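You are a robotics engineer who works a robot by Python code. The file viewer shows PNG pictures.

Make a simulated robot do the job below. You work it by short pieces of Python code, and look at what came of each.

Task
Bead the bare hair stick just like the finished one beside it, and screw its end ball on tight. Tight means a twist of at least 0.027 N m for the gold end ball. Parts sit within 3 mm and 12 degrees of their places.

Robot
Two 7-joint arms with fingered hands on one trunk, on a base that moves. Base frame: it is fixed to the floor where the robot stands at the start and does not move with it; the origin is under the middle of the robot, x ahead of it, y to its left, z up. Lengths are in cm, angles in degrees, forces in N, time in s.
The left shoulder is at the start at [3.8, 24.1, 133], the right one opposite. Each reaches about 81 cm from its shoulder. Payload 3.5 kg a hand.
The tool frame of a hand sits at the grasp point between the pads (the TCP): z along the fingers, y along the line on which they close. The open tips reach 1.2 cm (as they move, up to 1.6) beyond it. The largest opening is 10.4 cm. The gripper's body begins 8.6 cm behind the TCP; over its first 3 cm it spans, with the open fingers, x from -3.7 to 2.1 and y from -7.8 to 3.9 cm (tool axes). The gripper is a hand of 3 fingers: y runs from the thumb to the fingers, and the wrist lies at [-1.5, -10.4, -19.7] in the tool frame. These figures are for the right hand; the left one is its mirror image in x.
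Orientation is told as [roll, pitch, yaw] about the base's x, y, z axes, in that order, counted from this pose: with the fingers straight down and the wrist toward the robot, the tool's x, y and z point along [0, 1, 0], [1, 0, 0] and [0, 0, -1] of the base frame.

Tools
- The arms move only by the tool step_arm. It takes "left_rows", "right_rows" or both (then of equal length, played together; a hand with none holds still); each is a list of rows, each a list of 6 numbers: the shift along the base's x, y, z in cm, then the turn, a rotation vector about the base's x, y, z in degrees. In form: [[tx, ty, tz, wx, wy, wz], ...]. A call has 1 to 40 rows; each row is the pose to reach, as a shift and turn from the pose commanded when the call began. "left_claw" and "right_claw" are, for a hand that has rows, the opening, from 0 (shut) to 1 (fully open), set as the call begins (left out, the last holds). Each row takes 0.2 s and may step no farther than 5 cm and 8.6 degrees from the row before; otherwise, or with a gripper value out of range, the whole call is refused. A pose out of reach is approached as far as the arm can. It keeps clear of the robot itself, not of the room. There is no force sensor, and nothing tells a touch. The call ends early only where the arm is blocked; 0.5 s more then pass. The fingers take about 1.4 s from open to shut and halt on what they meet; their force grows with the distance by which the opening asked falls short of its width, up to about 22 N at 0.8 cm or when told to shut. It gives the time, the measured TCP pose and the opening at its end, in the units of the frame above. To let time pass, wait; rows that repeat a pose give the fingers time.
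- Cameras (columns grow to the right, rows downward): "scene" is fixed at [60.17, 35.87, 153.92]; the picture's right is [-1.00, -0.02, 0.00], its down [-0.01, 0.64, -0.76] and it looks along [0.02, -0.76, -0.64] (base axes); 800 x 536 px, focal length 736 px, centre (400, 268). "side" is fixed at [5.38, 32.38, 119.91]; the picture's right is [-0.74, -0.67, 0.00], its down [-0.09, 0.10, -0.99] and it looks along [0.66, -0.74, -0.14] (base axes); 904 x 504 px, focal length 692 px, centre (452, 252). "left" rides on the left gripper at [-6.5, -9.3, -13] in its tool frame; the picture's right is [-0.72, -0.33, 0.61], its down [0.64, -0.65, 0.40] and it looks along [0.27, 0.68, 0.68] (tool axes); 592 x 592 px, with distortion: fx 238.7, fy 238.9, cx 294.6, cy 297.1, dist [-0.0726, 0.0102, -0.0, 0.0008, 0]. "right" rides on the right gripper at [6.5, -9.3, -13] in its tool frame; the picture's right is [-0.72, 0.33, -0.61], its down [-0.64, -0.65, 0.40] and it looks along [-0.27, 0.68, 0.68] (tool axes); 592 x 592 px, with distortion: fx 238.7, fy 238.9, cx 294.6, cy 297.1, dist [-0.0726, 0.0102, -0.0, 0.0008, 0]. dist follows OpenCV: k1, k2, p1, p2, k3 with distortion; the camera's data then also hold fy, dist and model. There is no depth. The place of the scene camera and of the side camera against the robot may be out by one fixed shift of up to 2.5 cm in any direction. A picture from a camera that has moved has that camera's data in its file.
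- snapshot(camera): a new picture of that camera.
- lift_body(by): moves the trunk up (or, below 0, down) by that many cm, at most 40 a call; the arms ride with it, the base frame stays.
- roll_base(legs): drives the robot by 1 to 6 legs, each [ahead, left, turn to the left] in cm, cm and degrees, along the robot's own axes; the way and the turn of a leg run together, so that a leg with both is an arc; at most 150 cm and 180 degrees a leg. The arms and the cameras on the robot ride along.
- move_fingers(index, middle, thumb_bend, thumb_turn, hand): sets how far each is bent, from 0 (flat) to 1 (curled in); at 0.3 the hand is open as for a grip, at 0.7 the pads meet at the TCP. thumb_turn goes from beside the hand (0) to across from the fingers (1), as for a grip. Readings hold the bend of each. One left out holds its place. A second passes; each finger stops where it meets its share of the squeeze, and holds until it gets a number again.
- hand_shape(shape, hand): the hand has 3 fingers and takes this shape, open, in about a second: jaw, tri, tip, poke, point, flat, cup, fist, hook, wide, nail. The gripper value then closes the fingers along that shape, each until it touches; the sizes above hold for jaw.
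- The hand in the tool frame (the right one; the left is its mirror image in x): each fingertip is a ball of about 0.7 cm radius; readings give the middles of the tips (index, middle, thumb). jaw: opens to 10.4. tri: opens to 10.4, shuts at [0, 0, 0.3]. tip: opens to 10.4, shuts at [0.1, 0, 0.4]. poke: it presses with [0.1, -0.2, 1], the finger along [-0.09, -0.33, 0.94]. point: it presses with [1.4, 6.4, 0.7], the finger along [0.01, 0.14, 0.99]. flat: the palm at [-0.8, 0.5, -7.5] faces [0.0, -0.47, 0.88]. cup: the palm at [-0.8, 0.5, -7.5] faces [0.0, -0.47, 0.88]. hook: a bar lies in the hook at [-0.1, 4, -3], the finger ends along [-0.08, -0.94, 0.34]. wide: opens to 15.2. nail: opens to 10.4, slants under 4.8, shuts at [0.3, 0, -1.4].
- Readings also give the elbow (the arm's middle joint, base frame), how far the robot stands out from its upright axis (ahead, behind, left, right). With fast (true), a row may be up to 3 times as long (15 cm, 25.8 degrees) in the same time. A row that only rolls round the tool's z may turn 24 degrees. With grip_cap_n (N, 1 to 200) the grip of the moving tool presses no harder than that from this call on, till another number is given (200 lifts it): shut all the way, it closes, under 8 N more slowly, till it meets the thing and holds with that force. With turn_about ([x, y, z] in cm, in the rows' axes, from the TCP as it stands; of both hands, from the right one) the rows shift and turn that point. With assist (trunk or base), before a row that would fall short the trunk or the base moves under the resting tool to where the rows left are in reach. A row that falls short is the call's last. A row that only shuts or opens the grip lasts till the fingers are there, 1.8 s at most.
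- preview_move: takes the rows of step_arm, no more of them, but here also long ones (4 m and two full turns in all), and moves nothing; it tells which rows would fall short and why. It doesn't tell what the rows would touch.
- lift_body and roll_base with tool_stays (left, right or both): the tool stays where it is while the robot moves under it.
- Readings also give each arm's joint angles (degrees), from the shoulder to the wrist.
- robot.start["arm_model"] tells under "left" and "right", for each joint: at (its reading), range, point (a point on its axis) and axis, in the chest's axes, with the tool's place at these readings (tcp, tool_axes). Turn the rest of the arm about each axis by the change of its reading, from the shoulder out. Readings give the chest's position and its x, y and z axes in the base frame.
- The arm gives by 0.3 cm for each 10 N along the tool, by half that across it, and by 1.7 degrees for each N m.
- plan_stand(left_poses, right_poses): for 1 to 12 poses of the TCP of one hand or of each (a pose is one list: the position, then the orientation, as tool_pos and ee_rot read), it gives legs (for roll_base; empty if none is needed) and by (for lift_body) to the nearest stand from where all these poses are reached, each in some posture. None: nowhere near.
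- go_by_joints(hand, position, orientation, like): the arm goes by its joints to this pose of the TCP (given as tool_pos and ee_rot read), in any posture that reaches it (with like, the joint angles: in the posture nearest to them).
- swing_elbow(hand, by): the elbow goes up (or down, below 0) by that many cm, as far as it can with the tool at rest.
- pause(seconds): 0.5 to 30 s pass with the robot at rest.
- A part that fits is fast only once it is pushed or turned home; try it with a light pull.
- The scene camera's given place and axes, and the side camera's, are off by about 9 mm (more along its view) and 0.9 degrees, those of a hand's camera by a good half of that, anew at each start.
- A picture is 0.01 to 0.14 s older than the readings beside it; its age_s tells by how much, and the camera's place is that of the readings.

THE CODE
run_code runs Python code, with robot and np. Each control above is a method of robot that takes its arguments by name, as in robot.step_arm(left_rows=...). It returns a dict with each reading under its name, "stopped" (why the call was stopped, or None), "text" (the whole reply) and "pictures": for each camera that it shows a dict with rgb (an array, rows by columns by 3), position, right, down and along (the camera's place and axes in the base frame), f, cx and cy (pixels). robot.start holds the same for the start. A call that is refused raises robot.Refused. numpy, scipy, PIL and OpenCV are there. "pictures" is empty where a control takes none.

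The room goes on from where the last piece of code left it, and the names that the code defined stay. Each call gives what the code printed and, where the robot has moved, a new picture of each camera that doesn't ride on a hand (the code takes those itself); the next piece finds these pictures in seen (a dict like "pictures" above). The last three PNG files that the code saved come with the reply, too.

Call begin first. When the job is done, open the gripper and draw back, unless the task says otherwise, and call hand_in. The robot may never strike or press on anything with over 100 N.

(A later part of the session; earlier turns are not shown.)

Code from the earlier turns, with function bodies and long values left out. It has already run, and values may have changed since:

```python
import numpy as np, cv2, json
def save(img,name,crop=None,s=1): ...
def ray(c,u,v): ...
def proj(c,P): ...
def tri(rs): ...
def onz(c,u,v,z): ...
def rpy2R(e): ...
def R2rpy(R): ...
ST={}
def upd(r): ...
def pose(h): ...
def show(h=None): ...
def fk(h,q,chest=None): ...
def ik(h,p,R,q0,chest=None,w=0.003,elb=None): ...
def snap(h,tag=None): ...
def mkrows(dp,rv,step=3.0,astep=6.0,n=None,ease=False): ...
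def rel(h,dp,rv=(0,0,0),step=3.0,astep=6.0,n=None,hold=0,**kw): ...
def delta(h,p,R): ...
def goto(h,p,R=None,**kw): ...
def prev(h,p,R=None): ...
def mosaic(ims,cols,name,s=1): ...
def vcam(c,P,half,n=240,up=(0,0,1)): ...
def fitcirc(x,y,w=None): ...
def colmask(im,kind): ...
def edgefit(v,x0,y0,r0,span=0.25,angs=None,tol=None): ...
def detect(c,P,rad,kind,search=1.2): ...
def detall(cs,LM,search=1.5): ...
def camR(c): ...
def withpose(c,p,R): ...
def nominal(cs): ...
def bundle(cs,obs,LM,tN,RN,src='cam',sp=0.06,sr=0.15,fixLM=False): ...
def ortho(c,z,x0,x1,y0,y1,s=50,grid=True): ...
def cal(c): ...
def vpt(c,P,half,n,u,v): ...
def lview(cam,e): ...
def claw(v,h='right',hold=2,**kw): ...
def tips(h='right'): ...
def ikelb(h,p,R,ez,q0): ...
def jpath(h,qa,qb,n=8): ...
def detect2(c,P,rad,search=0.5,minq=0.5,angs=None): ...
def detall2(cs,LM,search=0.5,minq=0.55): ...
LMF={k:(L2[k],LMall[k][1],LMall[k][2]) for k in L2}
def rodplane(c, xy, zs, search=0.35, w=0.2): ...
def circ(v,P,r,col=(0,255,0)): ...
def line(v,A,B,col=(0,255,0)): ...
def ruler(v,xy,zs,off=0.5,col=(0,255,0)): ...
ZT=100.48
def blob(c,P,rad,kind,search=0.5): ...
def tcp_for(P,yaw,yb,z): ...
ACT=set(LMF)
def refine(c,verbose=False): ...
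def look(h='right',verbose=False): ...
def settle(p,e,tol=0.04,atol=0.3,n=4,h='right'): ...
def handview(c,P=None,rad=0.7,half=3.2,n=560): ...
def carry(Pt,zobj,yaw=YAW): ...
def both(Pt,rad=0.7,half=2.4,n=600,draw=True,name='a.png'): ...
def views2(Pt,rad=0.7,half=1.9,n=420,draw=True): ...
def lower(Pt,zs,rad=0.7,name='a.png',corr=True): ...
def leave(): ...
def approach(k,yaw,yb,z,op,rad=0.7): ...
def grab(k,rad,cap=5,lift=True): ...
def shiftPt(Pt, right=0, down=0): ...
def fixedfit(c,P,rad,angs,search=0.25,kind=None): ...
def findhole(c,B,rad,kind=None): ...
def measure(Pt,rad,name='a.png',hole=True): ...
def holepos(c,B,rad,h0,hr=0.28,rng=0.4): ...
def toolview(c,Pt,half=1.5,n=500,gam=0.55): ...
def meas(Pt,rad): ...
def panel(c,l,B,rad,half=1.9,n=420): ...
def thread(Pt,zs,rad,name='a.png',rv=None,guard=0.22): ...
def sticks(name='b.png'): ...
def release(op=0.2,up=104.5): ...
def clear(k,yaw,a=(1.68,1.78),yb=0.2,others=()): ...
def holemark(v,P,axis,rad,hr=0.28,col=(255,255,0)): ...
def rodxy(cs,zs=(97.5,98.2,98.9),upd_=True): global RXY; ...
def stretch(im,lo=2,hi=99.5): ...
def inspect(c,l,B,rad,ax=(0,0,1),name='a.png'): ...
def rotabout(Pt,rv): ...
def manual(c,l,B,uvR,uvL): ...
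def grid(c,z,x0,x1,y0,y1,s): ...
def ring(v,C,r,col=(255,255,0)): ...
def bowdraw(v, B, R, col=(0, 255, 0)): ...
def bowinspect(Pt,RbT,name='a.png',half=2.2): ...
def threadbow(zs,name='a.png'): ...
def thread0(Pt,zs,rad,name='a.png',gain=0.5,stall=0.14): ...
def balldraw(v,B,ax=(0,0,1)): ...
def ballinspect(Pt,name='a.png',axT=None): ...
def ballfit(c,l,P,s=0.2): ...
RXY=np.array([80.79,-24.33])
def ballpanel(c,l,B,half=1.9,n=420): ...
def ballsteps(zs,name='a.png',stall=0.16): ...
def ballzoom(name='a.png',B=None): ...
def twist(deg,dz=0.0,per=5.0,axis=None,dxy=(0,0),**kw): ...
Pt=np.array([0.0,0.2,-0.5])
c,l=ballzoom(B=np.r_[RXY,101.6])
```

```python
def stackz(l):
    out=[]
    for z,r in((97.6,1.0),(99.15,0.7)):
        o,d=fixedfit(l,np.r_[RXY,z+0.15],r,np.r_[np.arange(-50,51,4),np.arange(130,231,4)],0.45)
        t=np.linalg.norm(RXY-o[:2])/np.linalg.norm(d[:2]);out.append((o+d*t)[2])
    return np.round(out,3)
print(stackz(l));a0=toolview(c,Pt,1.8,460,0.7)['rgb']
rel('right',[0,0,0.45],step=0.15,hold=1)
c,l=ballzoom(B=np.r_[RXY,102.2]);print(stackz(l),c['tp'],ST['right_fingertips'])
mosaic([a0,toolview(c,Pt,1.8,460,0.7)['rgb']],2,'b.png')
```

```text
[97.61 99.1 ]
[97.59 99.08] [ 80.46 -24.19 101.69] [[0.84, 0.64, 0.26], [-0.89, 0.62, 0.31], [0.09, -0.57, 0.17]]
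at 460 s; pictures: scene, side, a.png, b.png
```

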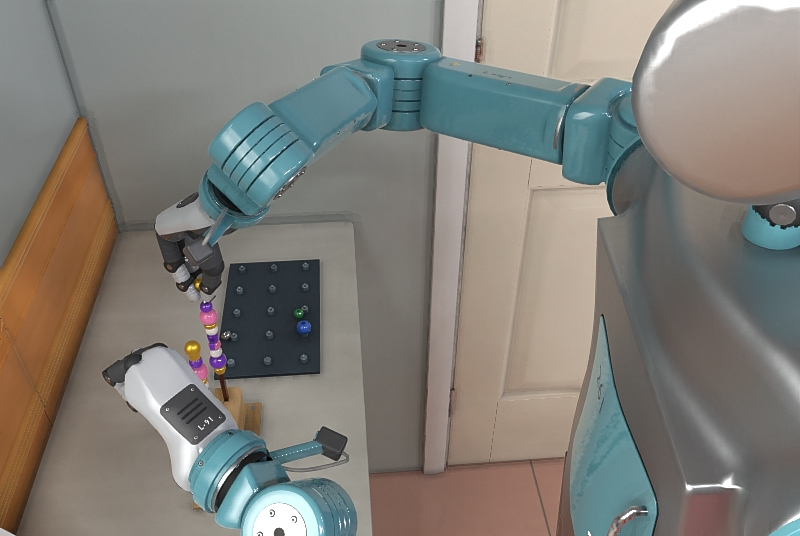

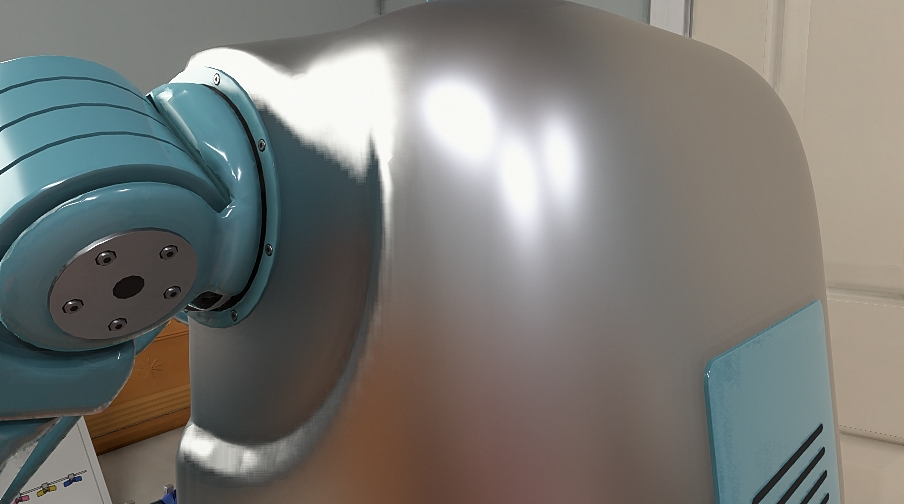

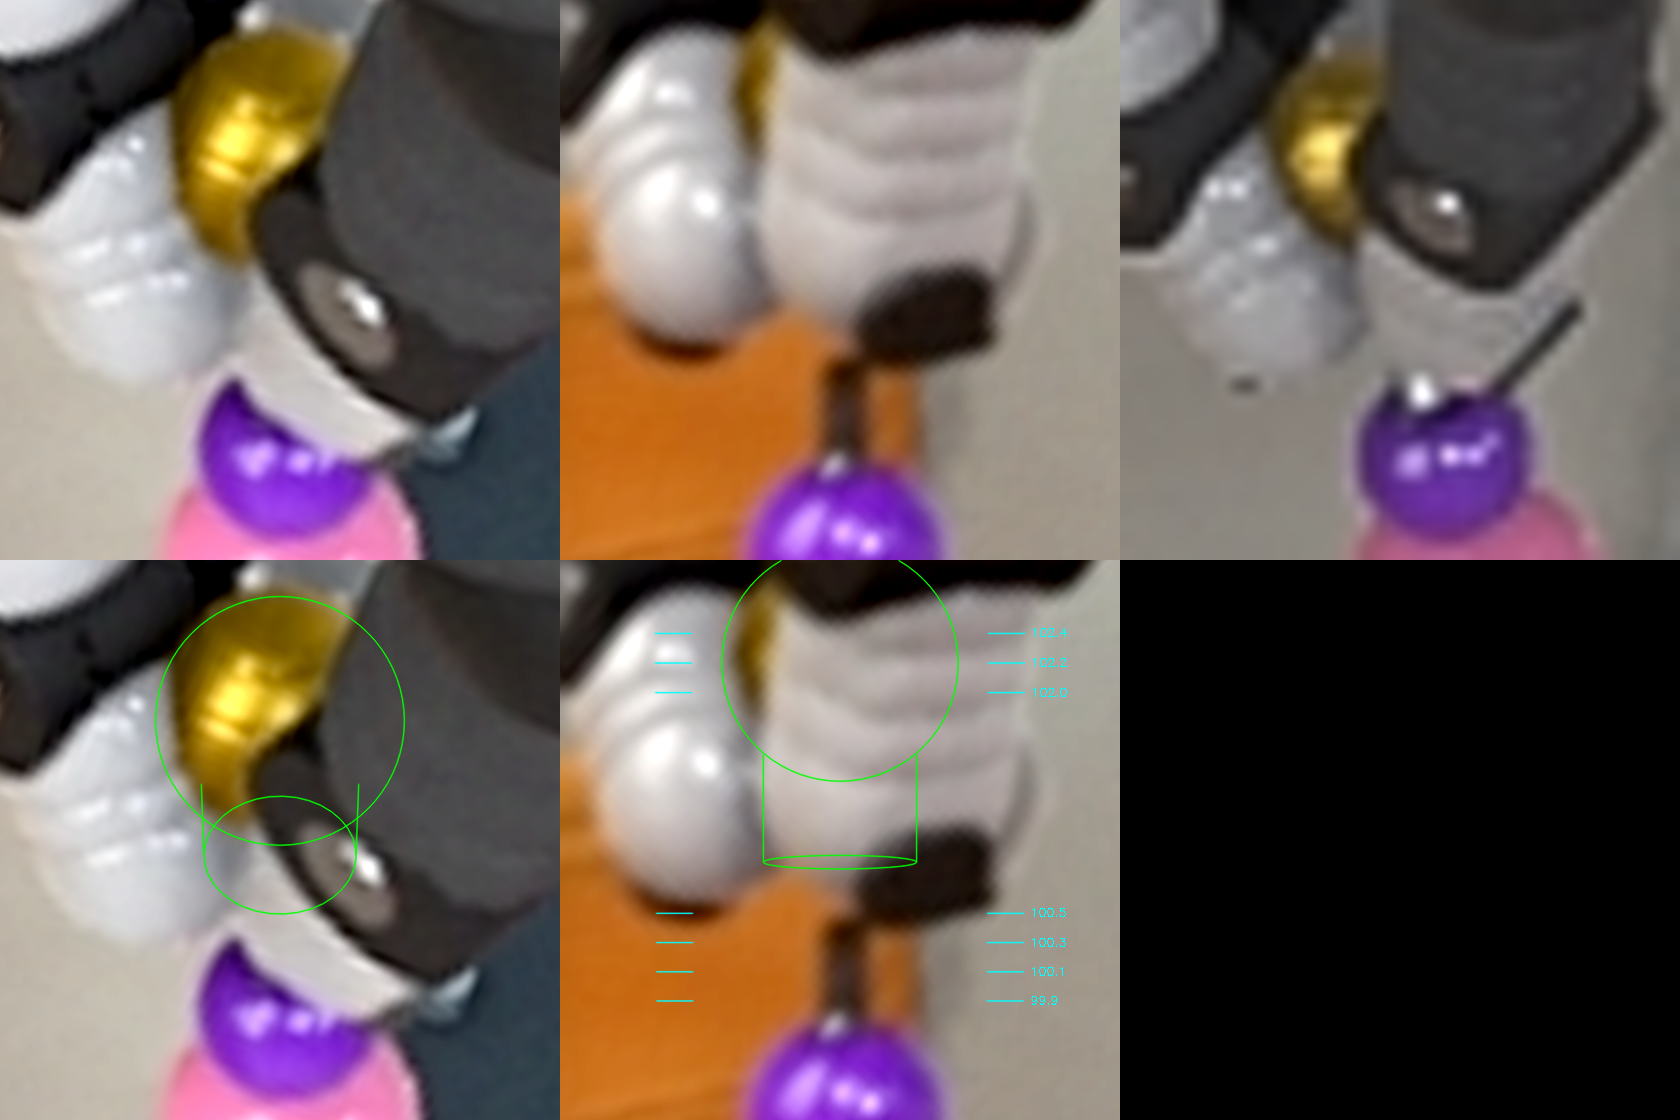

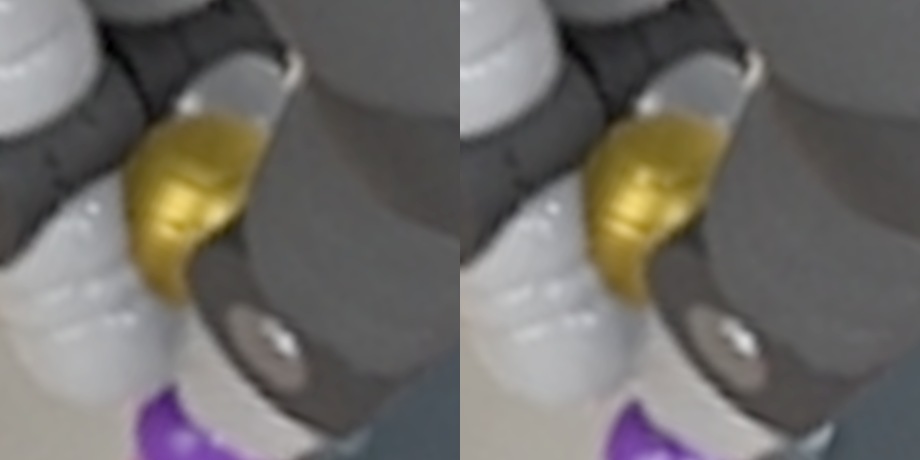

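```python
rel('right',[0,0,1.5],step=0.5);goto('right',[80,-25,103.5],[0,0,10],astep=4,step=1)
ims=[];VW=[]
for p,y in(([79,-25,104],35),([77,-25,110],35),([77,-25,110],60)):
    goto('right',p,[0,0,y],astep=4,step=1.2,hold=1);c=look();l=look('left');VW.append((c,l))
    Q=c['tp']+c['tR']@[0,0.15,0];v=vcam(l,Q,2.0,560);v['rgb']=stretch((v['rgb']/255.)**0.7*255);ims.append(v['rgb']);print(ST['right_fingertips'],ST['right_gripper_width'],ST['right_tool_pos'],c['tp'])
ims+=[toolview(c,np.array([0,0.15,0]),2.0,560,0.7)['rgb']]
mosaic(ims,2,'a.png')
```

```text
[[0.84, 0.64, 0.26], [-0.89, 0.62, 0.31], [0.09, -0.57, 0.17]] 0.15 [78.92, -24.98, 104.02] [ 78.99 -25.03 104.05]
[[0.84, 0.64, 0.26], [-0.89, 0.62, 0.31], [0.09, -0.57, 0.17]] 0.15 [76.95, -24.9, 109.86] [ 76.98 -24.94 109.92]
[[0.84, 0.64, 0.26], [-0.89, 0.62, 0.31], [0.09, -0.57, 0.17]] 0.15 [77.1, -25.19, 110.14] [ 77.11 -25.14 110.13]
at 468 s; pictures: scene, side, a.png
```

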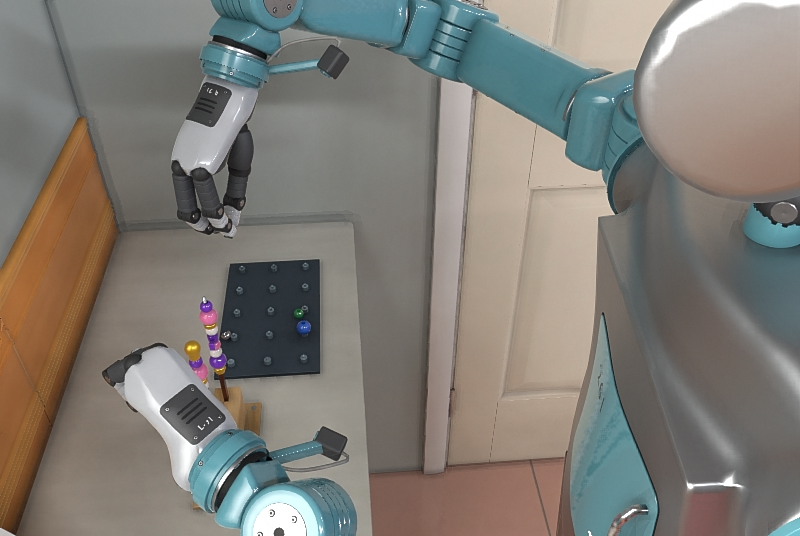

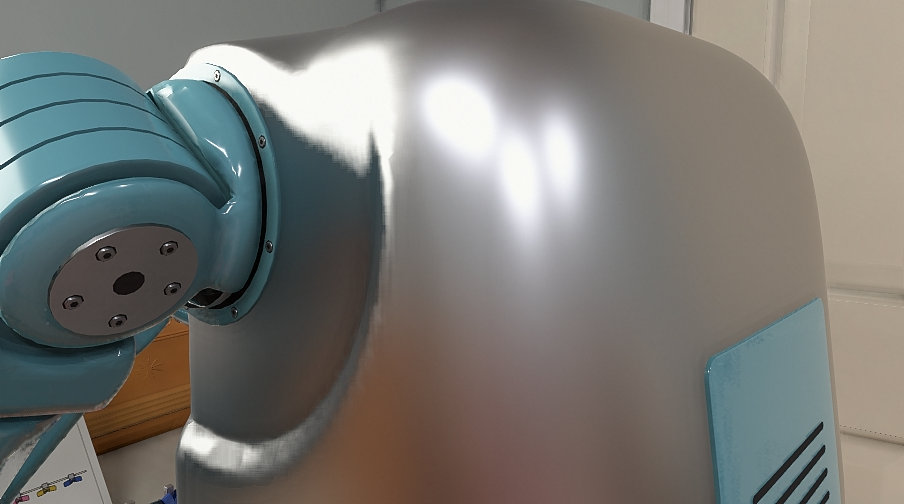

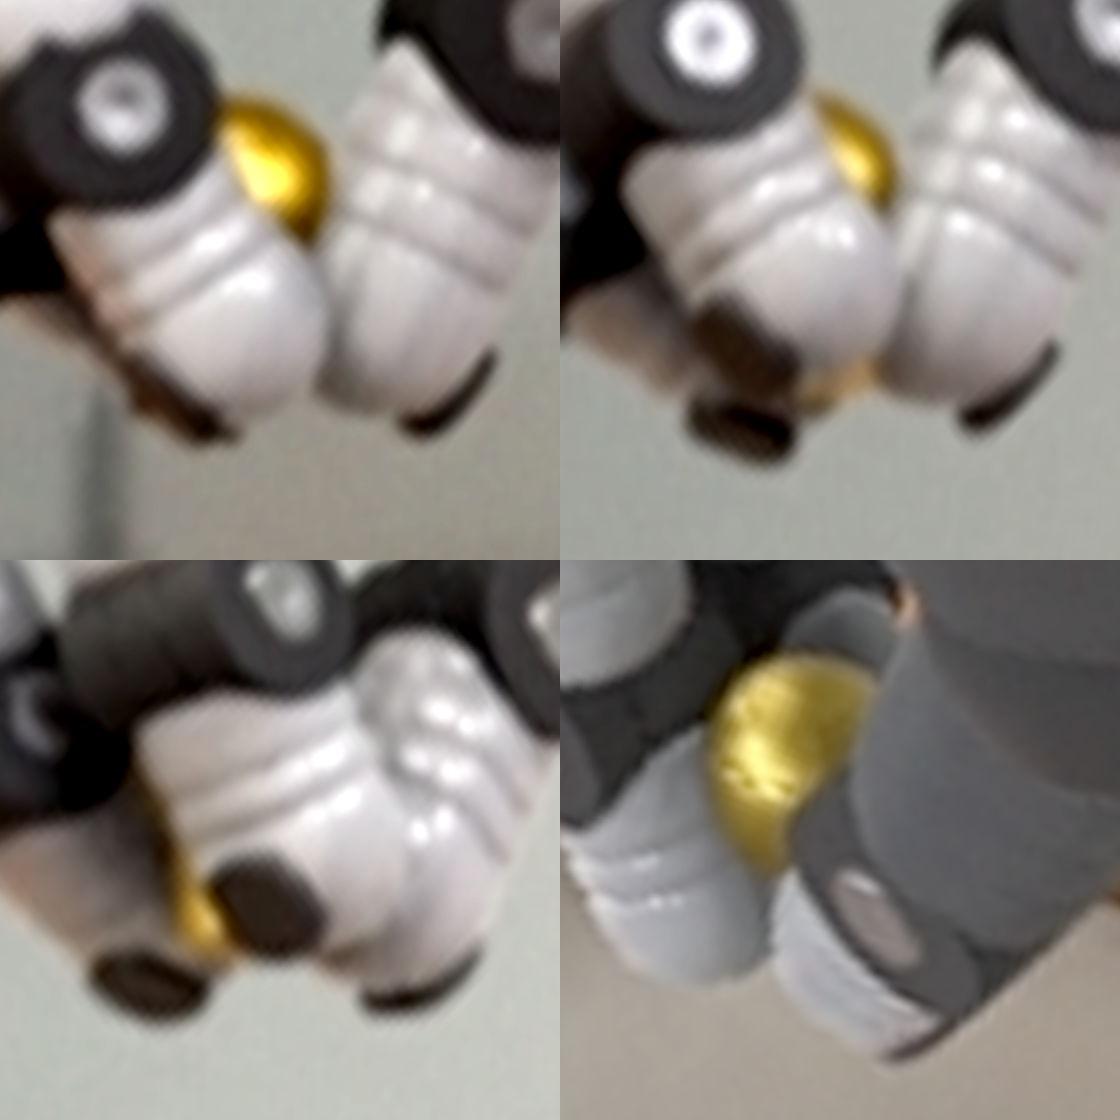

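```python
for p,y in(([76,-25,110],90),([75,-25,110],118),([75,-25,104],118)):
    goto('right',p,[0,0,y],astep=4,step=1.2,hold=1);c=look();l=look('left');VW.append((c,l));show('right')
def toolball(c,Pt,axT): return c['tp']+c['tR']@Pt,c['tR']@axT
def balldraw(v,B,ax=(0,0,1)):
    ax=np.array(ax,float);circ(v,B,0.8);r=np.cross(v['along'],ax);r/=np.linalg.norm(r);w=np.cross(ax,r)
    for s in(1,-1): line(v,B-ax*0.62+s*r*0.52,B-ax*1.35+s*r*0.52)
    th=np.linspace(0,2*np.pi,30)
    for rr,col in((0.52,(0,255,0)),(0.22,(255,255,0))):
        pts=proj(v,B-ax*1.35+rr*(np.cos(th)[:,None]*r+np.sin(th)[:,None]*w));cv2.polylines(v['rgb'],[np.round(pts*16).astype(np.int32)],True,col,1,cv2.LINE_AA,4)
def multiview(Pt,axT,idx,name,draw=True):
    ims=[]
    for i in idx:
        c,l=VW[abs(i)] if i!='R' else VW[-1]
        k=c if i=='R' else l
        v=vcam(k,c['tp']+c['tR']@[0,0.5,0],1.8,480);v['rgb']=stretch((v['rgb']/255.)**0.7*255)
        if draw: balldraw(v,*toolball(c,Pt,axT))
        ims.append(v['rgb'])
    mosaic(ims,3,name)
Pt=np.array([0,0.56,-0.52]);axT=np.array([0,0,-1.])
multiview(Pt,axT,[0,1,3,4,5,'R'],'a.png',False);multiview(Pt,axT,[0,1,3,4,5,'R'],'b.png')
```

```text
right [75.94, -24.83, 109.9] [-0.3, -0.1, 89.7] w 0.15 elb [55.91, -49.43, 118.02] q [98.0, 50.0, -64.9, 89.8, 116.8, -88.6, -44.4]
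right [74.95, -25.07, 110.1] [-0.1, -0.1, 118.1] w 0.15 elb [58.75, -46.1, 118.7] q [99.7, 41.8, -65.4, 78.2, 123.4, -105.1, -69.1]
right [75.13, -25.01, 103.96] [0.2, 0.6, 118.0] w 0.15 elb [58.19, -47.01, 115.93] q [92.3, 43.8, -67.3, 82.3, 119.3, -99.1, -72.7]
at 474 s; pictures: scene, side, a.png, b.png
```

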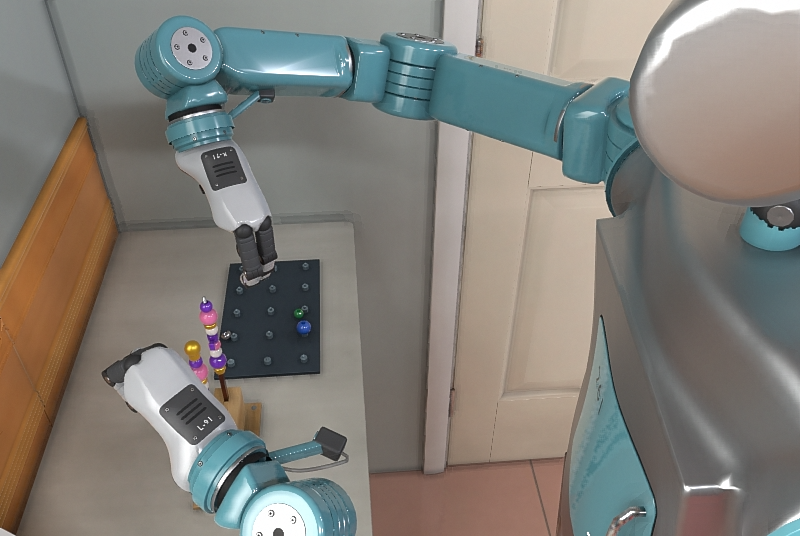

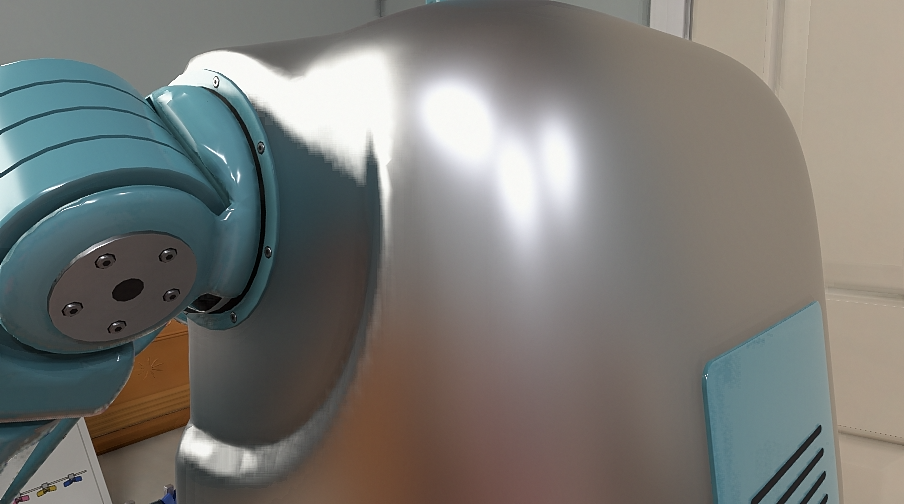

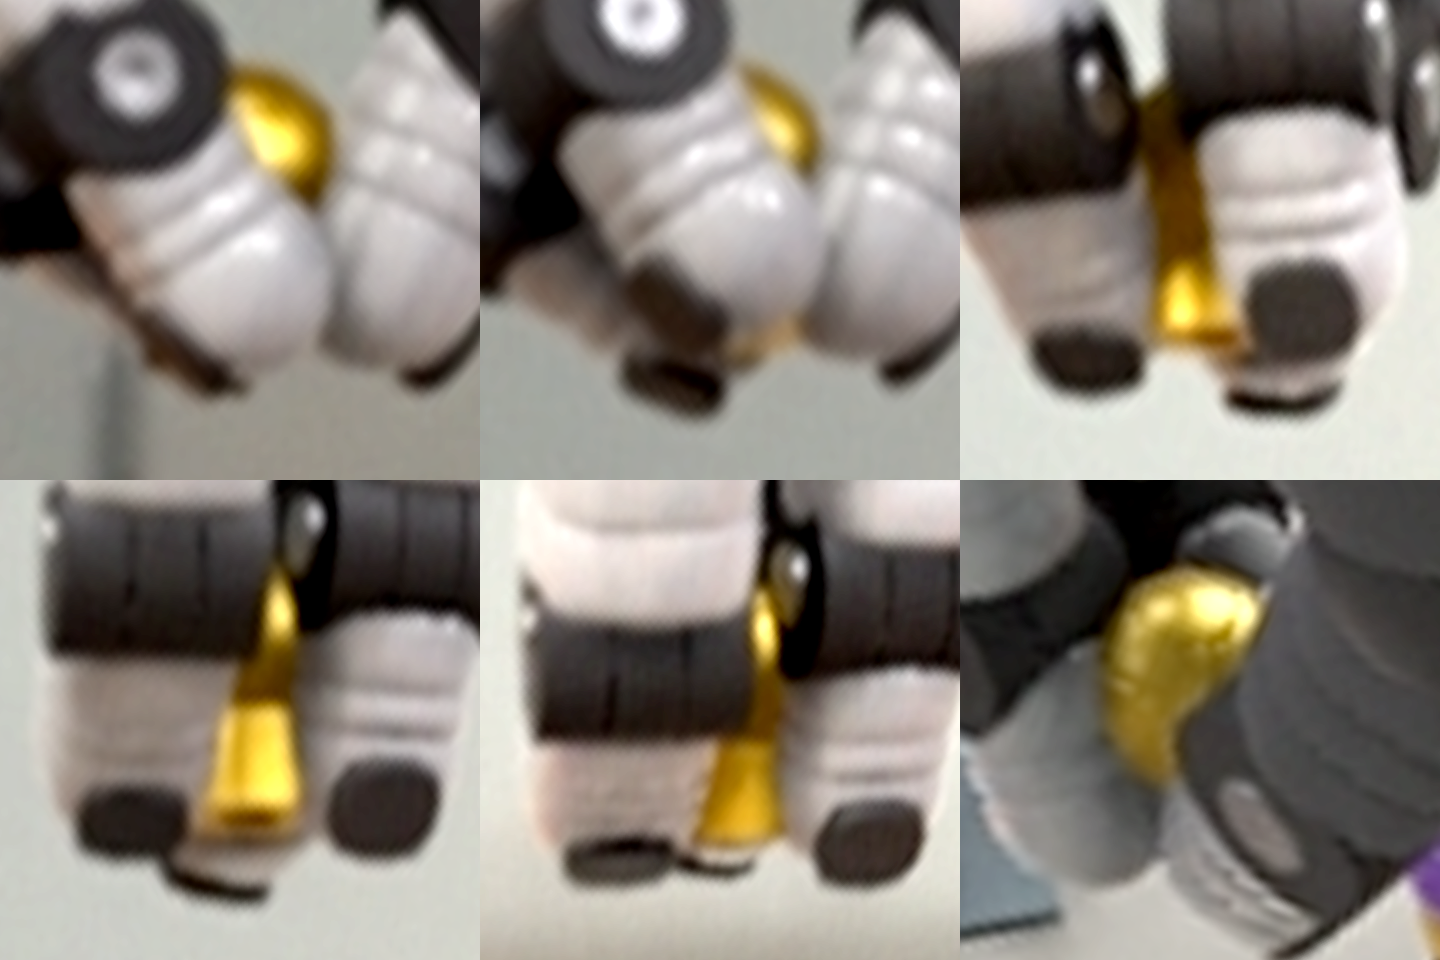

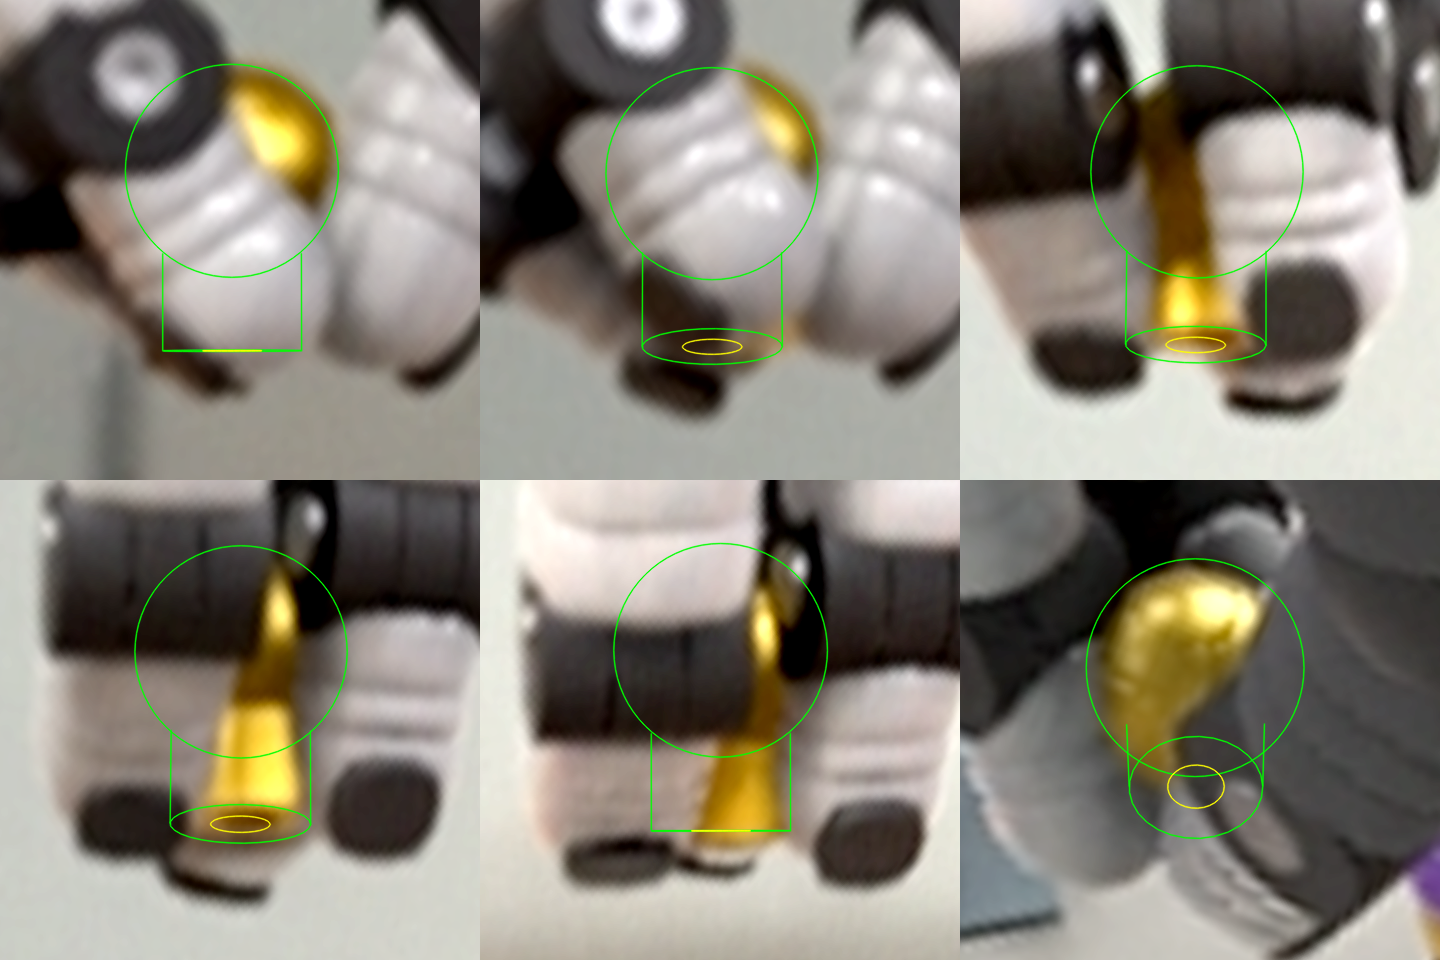

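```python
import inspect as _ins
show('right'); show('left'); print(Pt,RXY,ZT)
```

```text
right [75.13, -25.01, 103.96] [0.2, 0.6, 118.0] w 0.15 elb [58.19, -47.01, 115.93] q [92.3, 43.8, -67.3, 82.3, 119.3, -99.1, -72.7]
left [83.78, -8.44, 104.38] [0.6, -59.9, -35.5] w 9.6 elb [53.16, 27.53, 94.3] q [43.6, 18.2, -49.4, 112.6, -14.0, -33.2, 47.9]
[ 0.    0.56 -0.52] [ 80.79 -24.33] 100.48
at 474 s; pictures: none, as the robot has not moved
```

```python
c=look();l=look('left')
save(c['rgb'],'a.png');save(l['rgb'],'b.png')
```

```text
at 474 s; pictures: a.png, b.png
```

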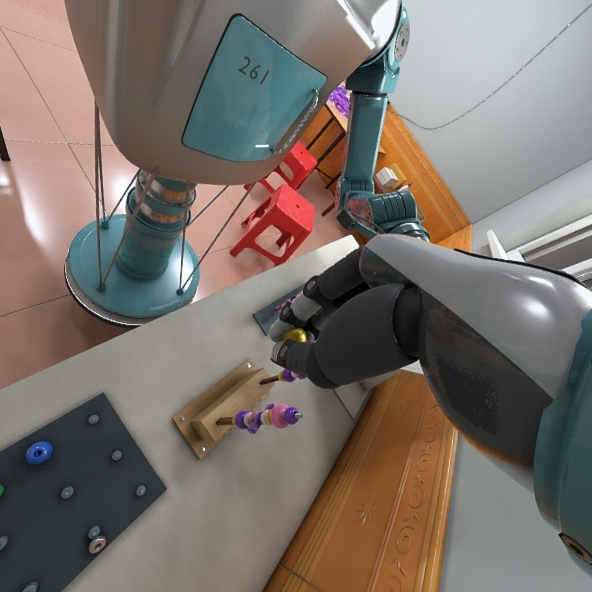

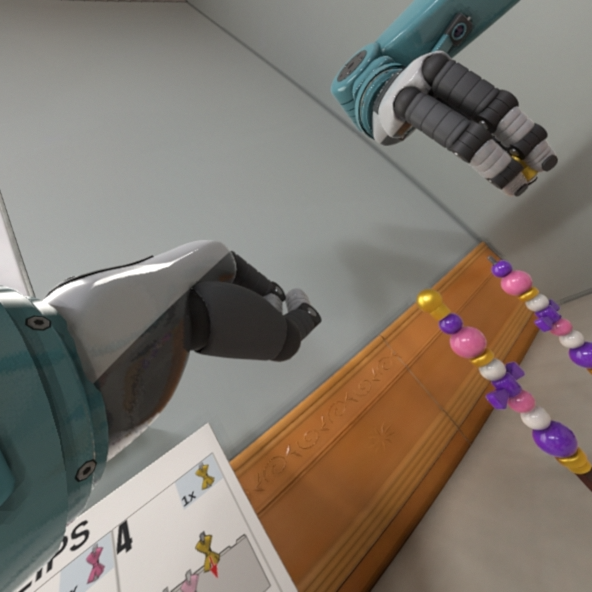

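```python
Pt=np.array([0.07,0.57,-0.48])
Rt=rpy2R([0,0,115])
tgt=np.r_[RXY,ZT+1.35+0.6]-Rt@Pt
print(tgt)
goto('right',np.r_[tgt[:2],104],[0,0,115],step=1.5)
settle(tgt,[0,0,115],tol=0.06,n=2)
c,l,B=ballinspect(Pt);print(B);show('right');tips()
```

```text
[ 81.09 -24.82 101.95]
settled 2 err [0.03 0.09 0.18] [-0.14 -0.4  -0.3 ] 0
[ 80.76 -24.43 102.25]
right [81.06, -24.91, 101.77] [0.3, -0.3, 115.3] w 0.15 elb [61.61, -42.32, 115.4] q [92.5, 33.6, -67.7, 60.7, 114.1, -101.5, -82.0]
at 477 s; pictures: scene, side, a.png
```

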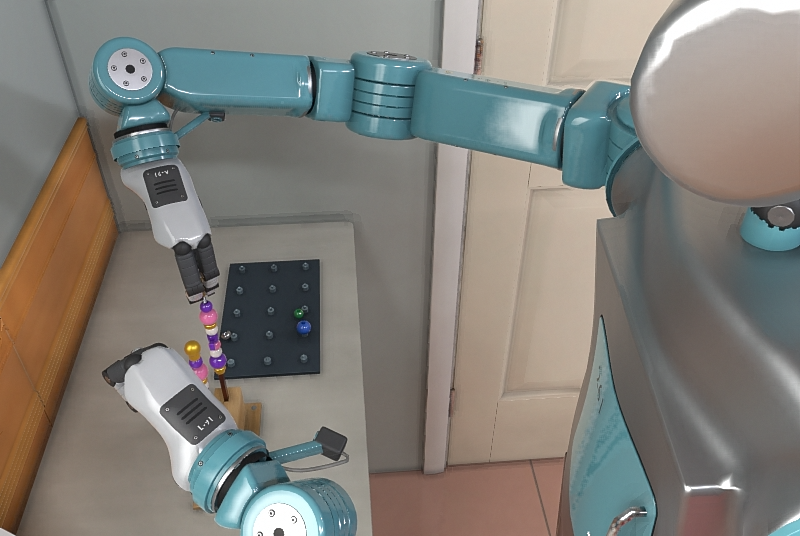

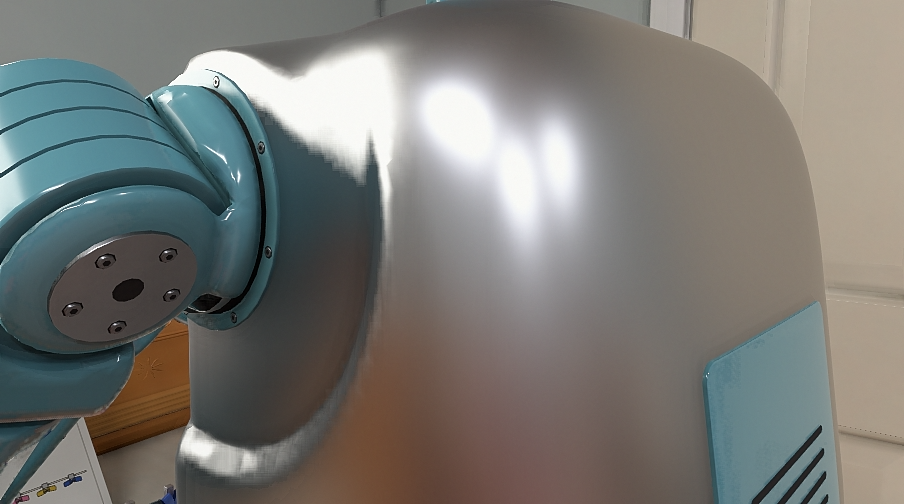

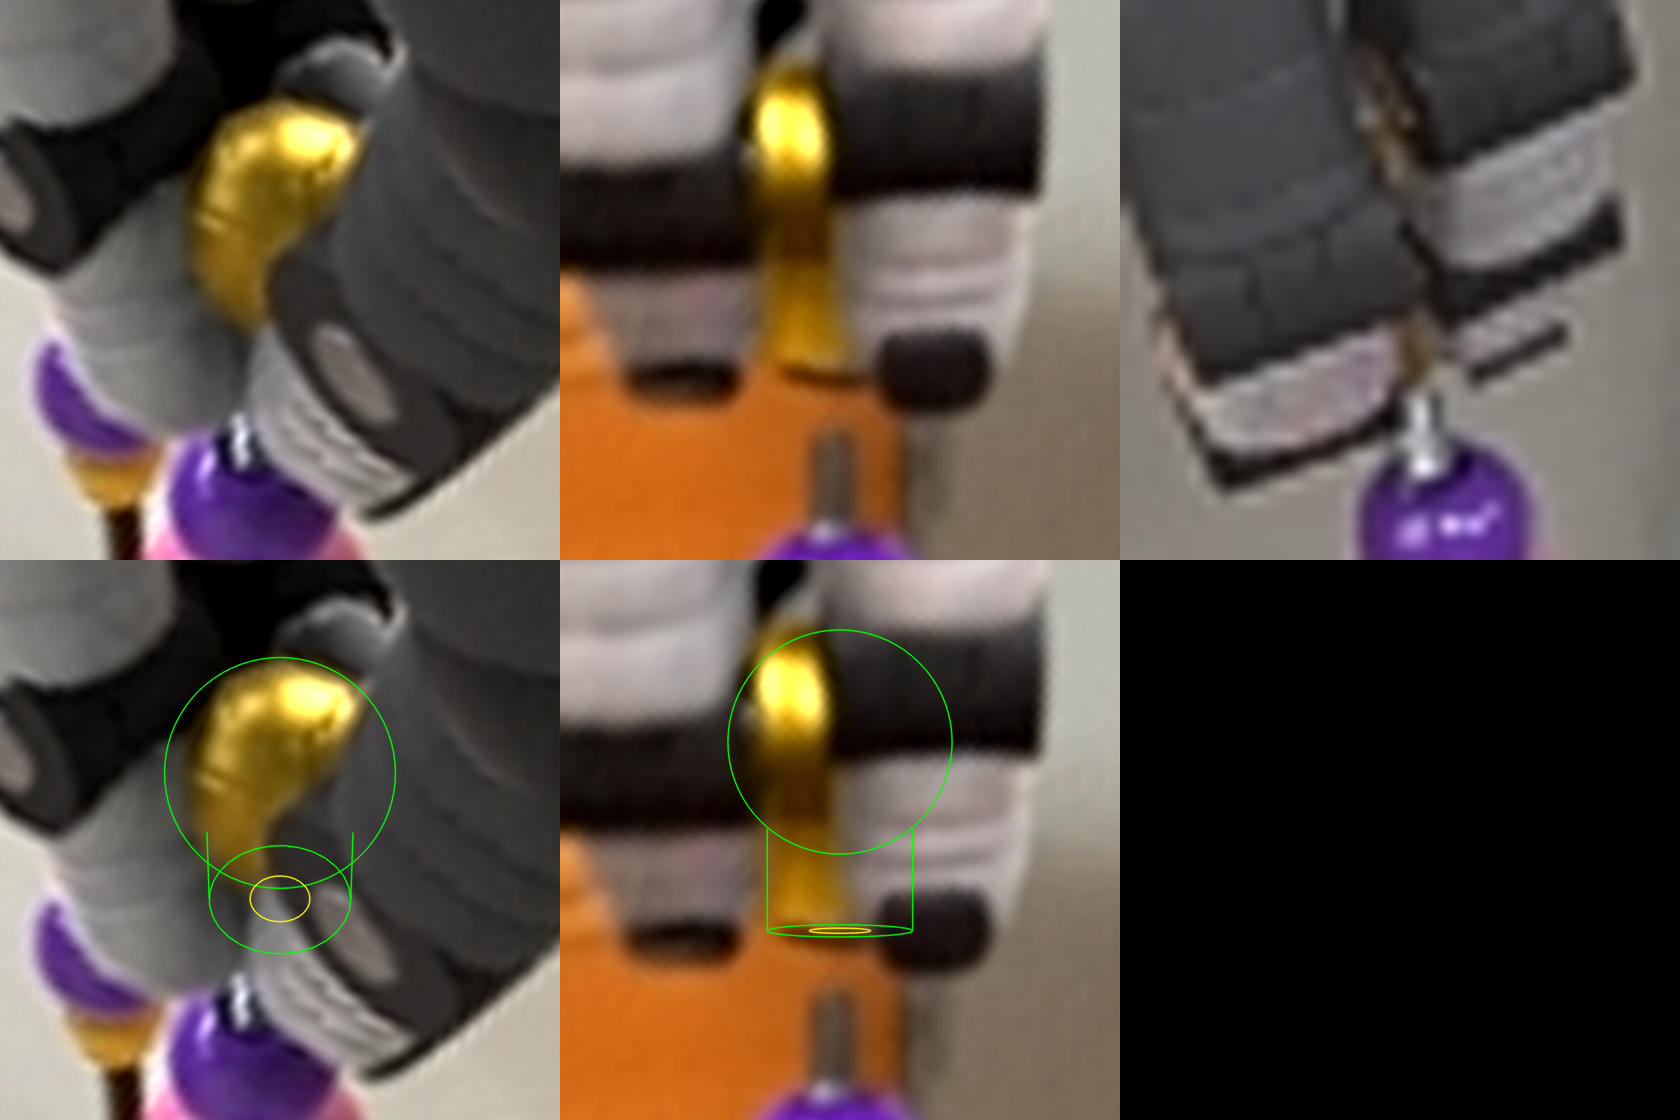

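```python
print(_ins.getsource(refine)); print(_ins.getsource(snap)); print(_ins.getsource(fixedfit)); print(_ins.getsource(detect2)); print(ACT); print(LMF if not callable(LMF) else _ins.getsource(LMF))
c=look(verbose=True)
v=vcam(c,np.r_[RXY,97],6,900)
for z,r in((97.6,1.0),(99.1,0.7)): circ(v,np.r_[RXY,z],r)
save(v['rgb'],'a.png')
```

```text
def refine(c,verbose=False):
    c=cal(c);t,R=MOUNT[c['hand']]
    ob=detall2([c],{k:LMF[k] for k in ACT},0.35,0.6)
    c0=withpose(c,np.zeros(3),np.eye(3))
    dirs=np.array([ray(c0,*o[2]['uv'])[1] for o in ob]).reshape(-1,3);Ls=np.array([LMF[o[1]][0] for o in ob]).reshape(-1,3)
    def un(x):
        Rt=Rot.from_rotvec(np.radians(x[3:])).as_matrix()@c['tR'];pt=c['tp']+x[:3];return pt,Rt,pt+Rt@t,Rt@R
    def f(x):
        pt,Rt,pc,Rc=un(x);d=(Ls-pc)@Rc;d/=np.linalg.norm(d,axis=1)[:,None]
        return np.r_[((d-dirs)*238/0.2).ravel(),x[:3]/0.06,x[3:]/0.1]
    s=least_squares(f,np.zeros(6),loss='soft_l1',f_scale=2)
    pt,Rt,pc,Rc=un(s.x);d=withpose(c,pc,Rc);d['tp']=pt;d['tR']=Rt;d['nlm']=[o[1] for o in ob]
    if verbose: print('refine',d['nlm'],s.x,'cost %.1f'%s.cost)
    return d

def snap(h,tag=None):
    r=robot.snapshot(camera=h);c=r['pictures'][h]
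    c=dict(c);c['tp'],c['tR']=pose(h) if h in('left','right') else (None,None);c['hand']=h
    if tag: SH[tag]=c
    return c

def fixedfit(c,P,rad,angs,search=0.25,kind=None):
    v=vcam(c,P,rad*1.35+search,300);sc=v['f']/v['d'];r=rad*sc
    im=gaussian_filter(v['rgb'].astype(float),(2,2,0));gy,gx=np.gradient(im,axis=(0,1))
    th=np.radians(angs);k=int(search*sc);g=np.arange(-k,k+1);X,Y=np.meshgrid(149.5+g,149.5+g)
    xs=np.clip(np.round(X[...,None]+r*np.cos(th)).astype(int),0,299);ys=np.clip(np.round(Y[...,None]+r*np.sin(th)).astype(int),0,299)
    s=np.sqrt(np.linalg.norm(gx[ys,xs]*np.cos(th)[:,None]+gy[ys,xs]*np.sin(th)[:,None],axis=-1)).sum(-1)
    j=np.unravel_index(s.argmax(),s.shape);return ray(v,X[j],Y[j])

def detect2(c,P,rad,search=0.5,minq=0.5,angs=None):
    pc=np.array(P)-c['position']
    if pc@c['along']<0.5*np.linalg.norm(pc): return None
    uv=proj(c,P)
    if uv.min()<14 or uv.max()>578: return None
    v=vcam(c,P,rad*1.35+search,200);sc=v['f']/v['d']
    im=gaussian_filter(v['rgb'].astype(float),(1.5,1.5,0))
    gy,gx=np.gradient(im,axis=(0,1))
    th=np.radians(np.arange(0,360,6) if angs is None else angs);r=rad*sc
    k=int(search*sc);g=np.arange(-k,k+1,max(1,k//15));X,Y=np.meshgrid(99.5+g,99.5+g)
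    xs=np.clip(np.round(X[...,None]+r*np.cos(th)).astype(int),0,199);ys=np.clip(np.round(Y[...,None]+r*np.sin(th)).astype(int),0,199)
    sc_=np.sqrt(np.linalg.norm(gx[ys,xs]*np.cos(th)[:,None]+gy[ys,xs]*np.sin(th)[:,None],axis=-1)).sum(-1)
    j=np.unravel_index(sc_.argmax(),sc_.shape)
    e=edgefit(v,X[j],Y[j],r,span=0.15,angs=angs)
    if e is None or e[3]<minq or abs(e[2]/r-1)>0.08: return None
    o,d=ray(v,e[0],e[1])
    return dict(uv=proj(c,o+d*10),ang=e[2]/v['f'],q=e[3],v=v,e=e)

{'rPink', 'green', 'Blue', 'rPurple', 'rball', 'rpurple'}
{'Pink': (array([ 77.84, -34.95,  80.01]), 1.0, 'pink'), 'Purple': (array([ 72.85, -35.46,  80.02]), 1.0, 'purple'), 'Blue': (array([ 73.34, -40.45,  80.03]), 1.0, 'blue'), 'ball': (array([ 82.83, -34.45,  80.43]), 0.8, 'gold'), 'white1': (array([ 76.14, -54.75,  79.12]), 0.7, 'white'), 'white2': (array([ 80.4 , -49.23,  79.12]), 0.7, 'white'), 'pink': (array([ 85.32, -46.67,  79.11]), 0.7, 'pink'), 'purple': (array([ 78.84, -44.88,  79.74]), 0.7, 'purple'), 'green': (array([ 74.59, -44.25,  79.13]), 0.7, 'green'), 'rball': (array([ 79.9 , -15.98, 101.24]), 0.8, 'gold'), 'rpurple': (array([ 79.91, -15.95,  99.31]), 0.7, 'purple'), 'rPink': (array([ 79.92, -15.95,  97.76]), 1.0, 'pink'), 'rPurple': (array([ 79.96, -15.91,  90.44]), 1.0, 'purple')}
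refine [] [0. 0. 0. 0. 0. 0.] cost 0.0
at 477 s; pictures: a.png
```

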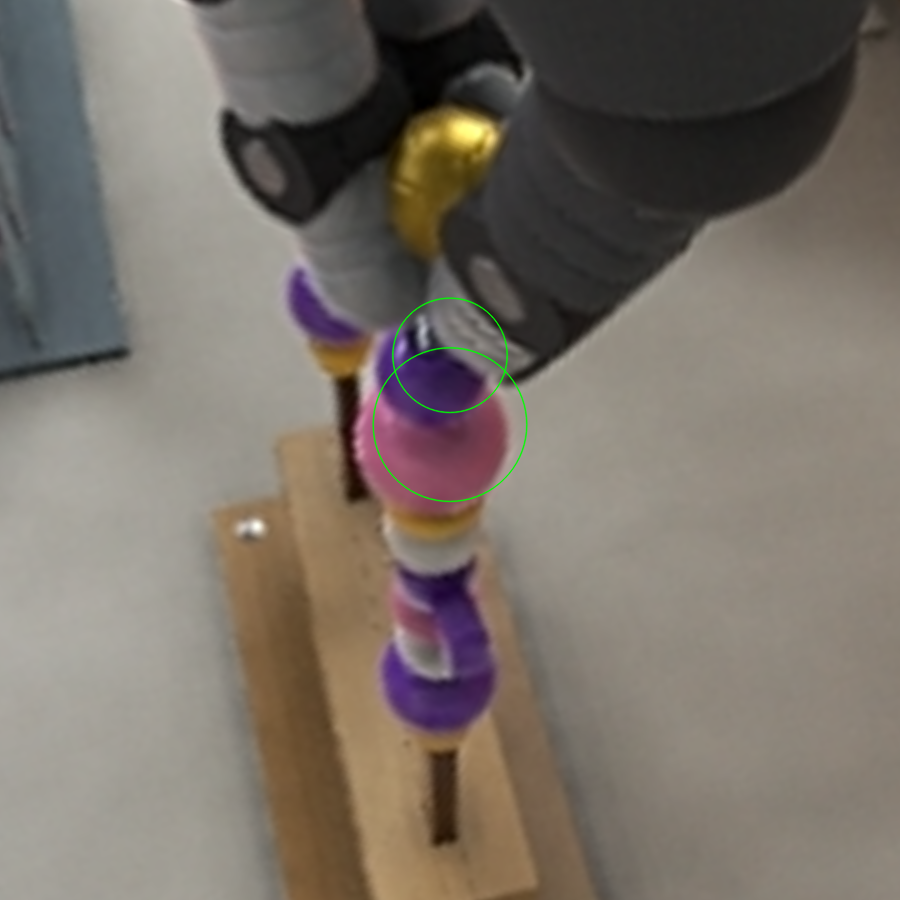

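```python
print(len(VW))
for i,(c_,l_) in enumerate(VW):
    print(i,c_['tp'],R2rpy(c_['tR']),c_['nlm'],l_['position'],l_['nlm'])
multiview(Pt,np.array([0,0,-1.]),list(range(len(VW)))[-6:],'a.png',draw=True)
multiview(Pt,np.array([0,0,-1.]),list(range(len(VW)))[-6:],'b.png',draw=False)
```

```text
6
0 [ 78.99 -25.03 104.05] [ 0.14  0.1  35.21] ['green', 'Blue', 'rball', 'rpurple'] [ 66.46  -4.25 103.02] ['rPink', 'rPurple', 'rpurple']
1 [ 76.98 -24.94 109.92] [ 0.05  0.14 35.12] ['green', 'Blue', 'rPurple'] [ 66.45  -4.23 103.02] ['rPink', 'rPurple', 'rpurple']
2 [ 77.11 -25.14 110.13] [ 0.03  0.01 60.  ] ['green', 'Blue'] [ 66.46  -4.24 103.05] ['rPink', 'rPurple', 'rpurple']
3 [ 76.01 -24.86 109.91] [-0.4  -0.04 89.75] ['green', 'Blue'] [ 66.45  -4.25 103.05] ['rPink', 'rPurple', 'rpurple']
4 [ 75.05 -25.06 110.1 ] [ -0.22  -0.05 118.16] ['Blue'] [ 66.47  -4.22 103.03] ['rPink', 'rPurple', 'rpurple']
5 [ 75.15 -24.94 103.95] [  0.14   0.54 118.01] ['Blue'] [ 66.49  -4.23 103.01] ['rPink', 'rPurple', 'rpurple']
at 477 s; pictures: a.png, b.png
```

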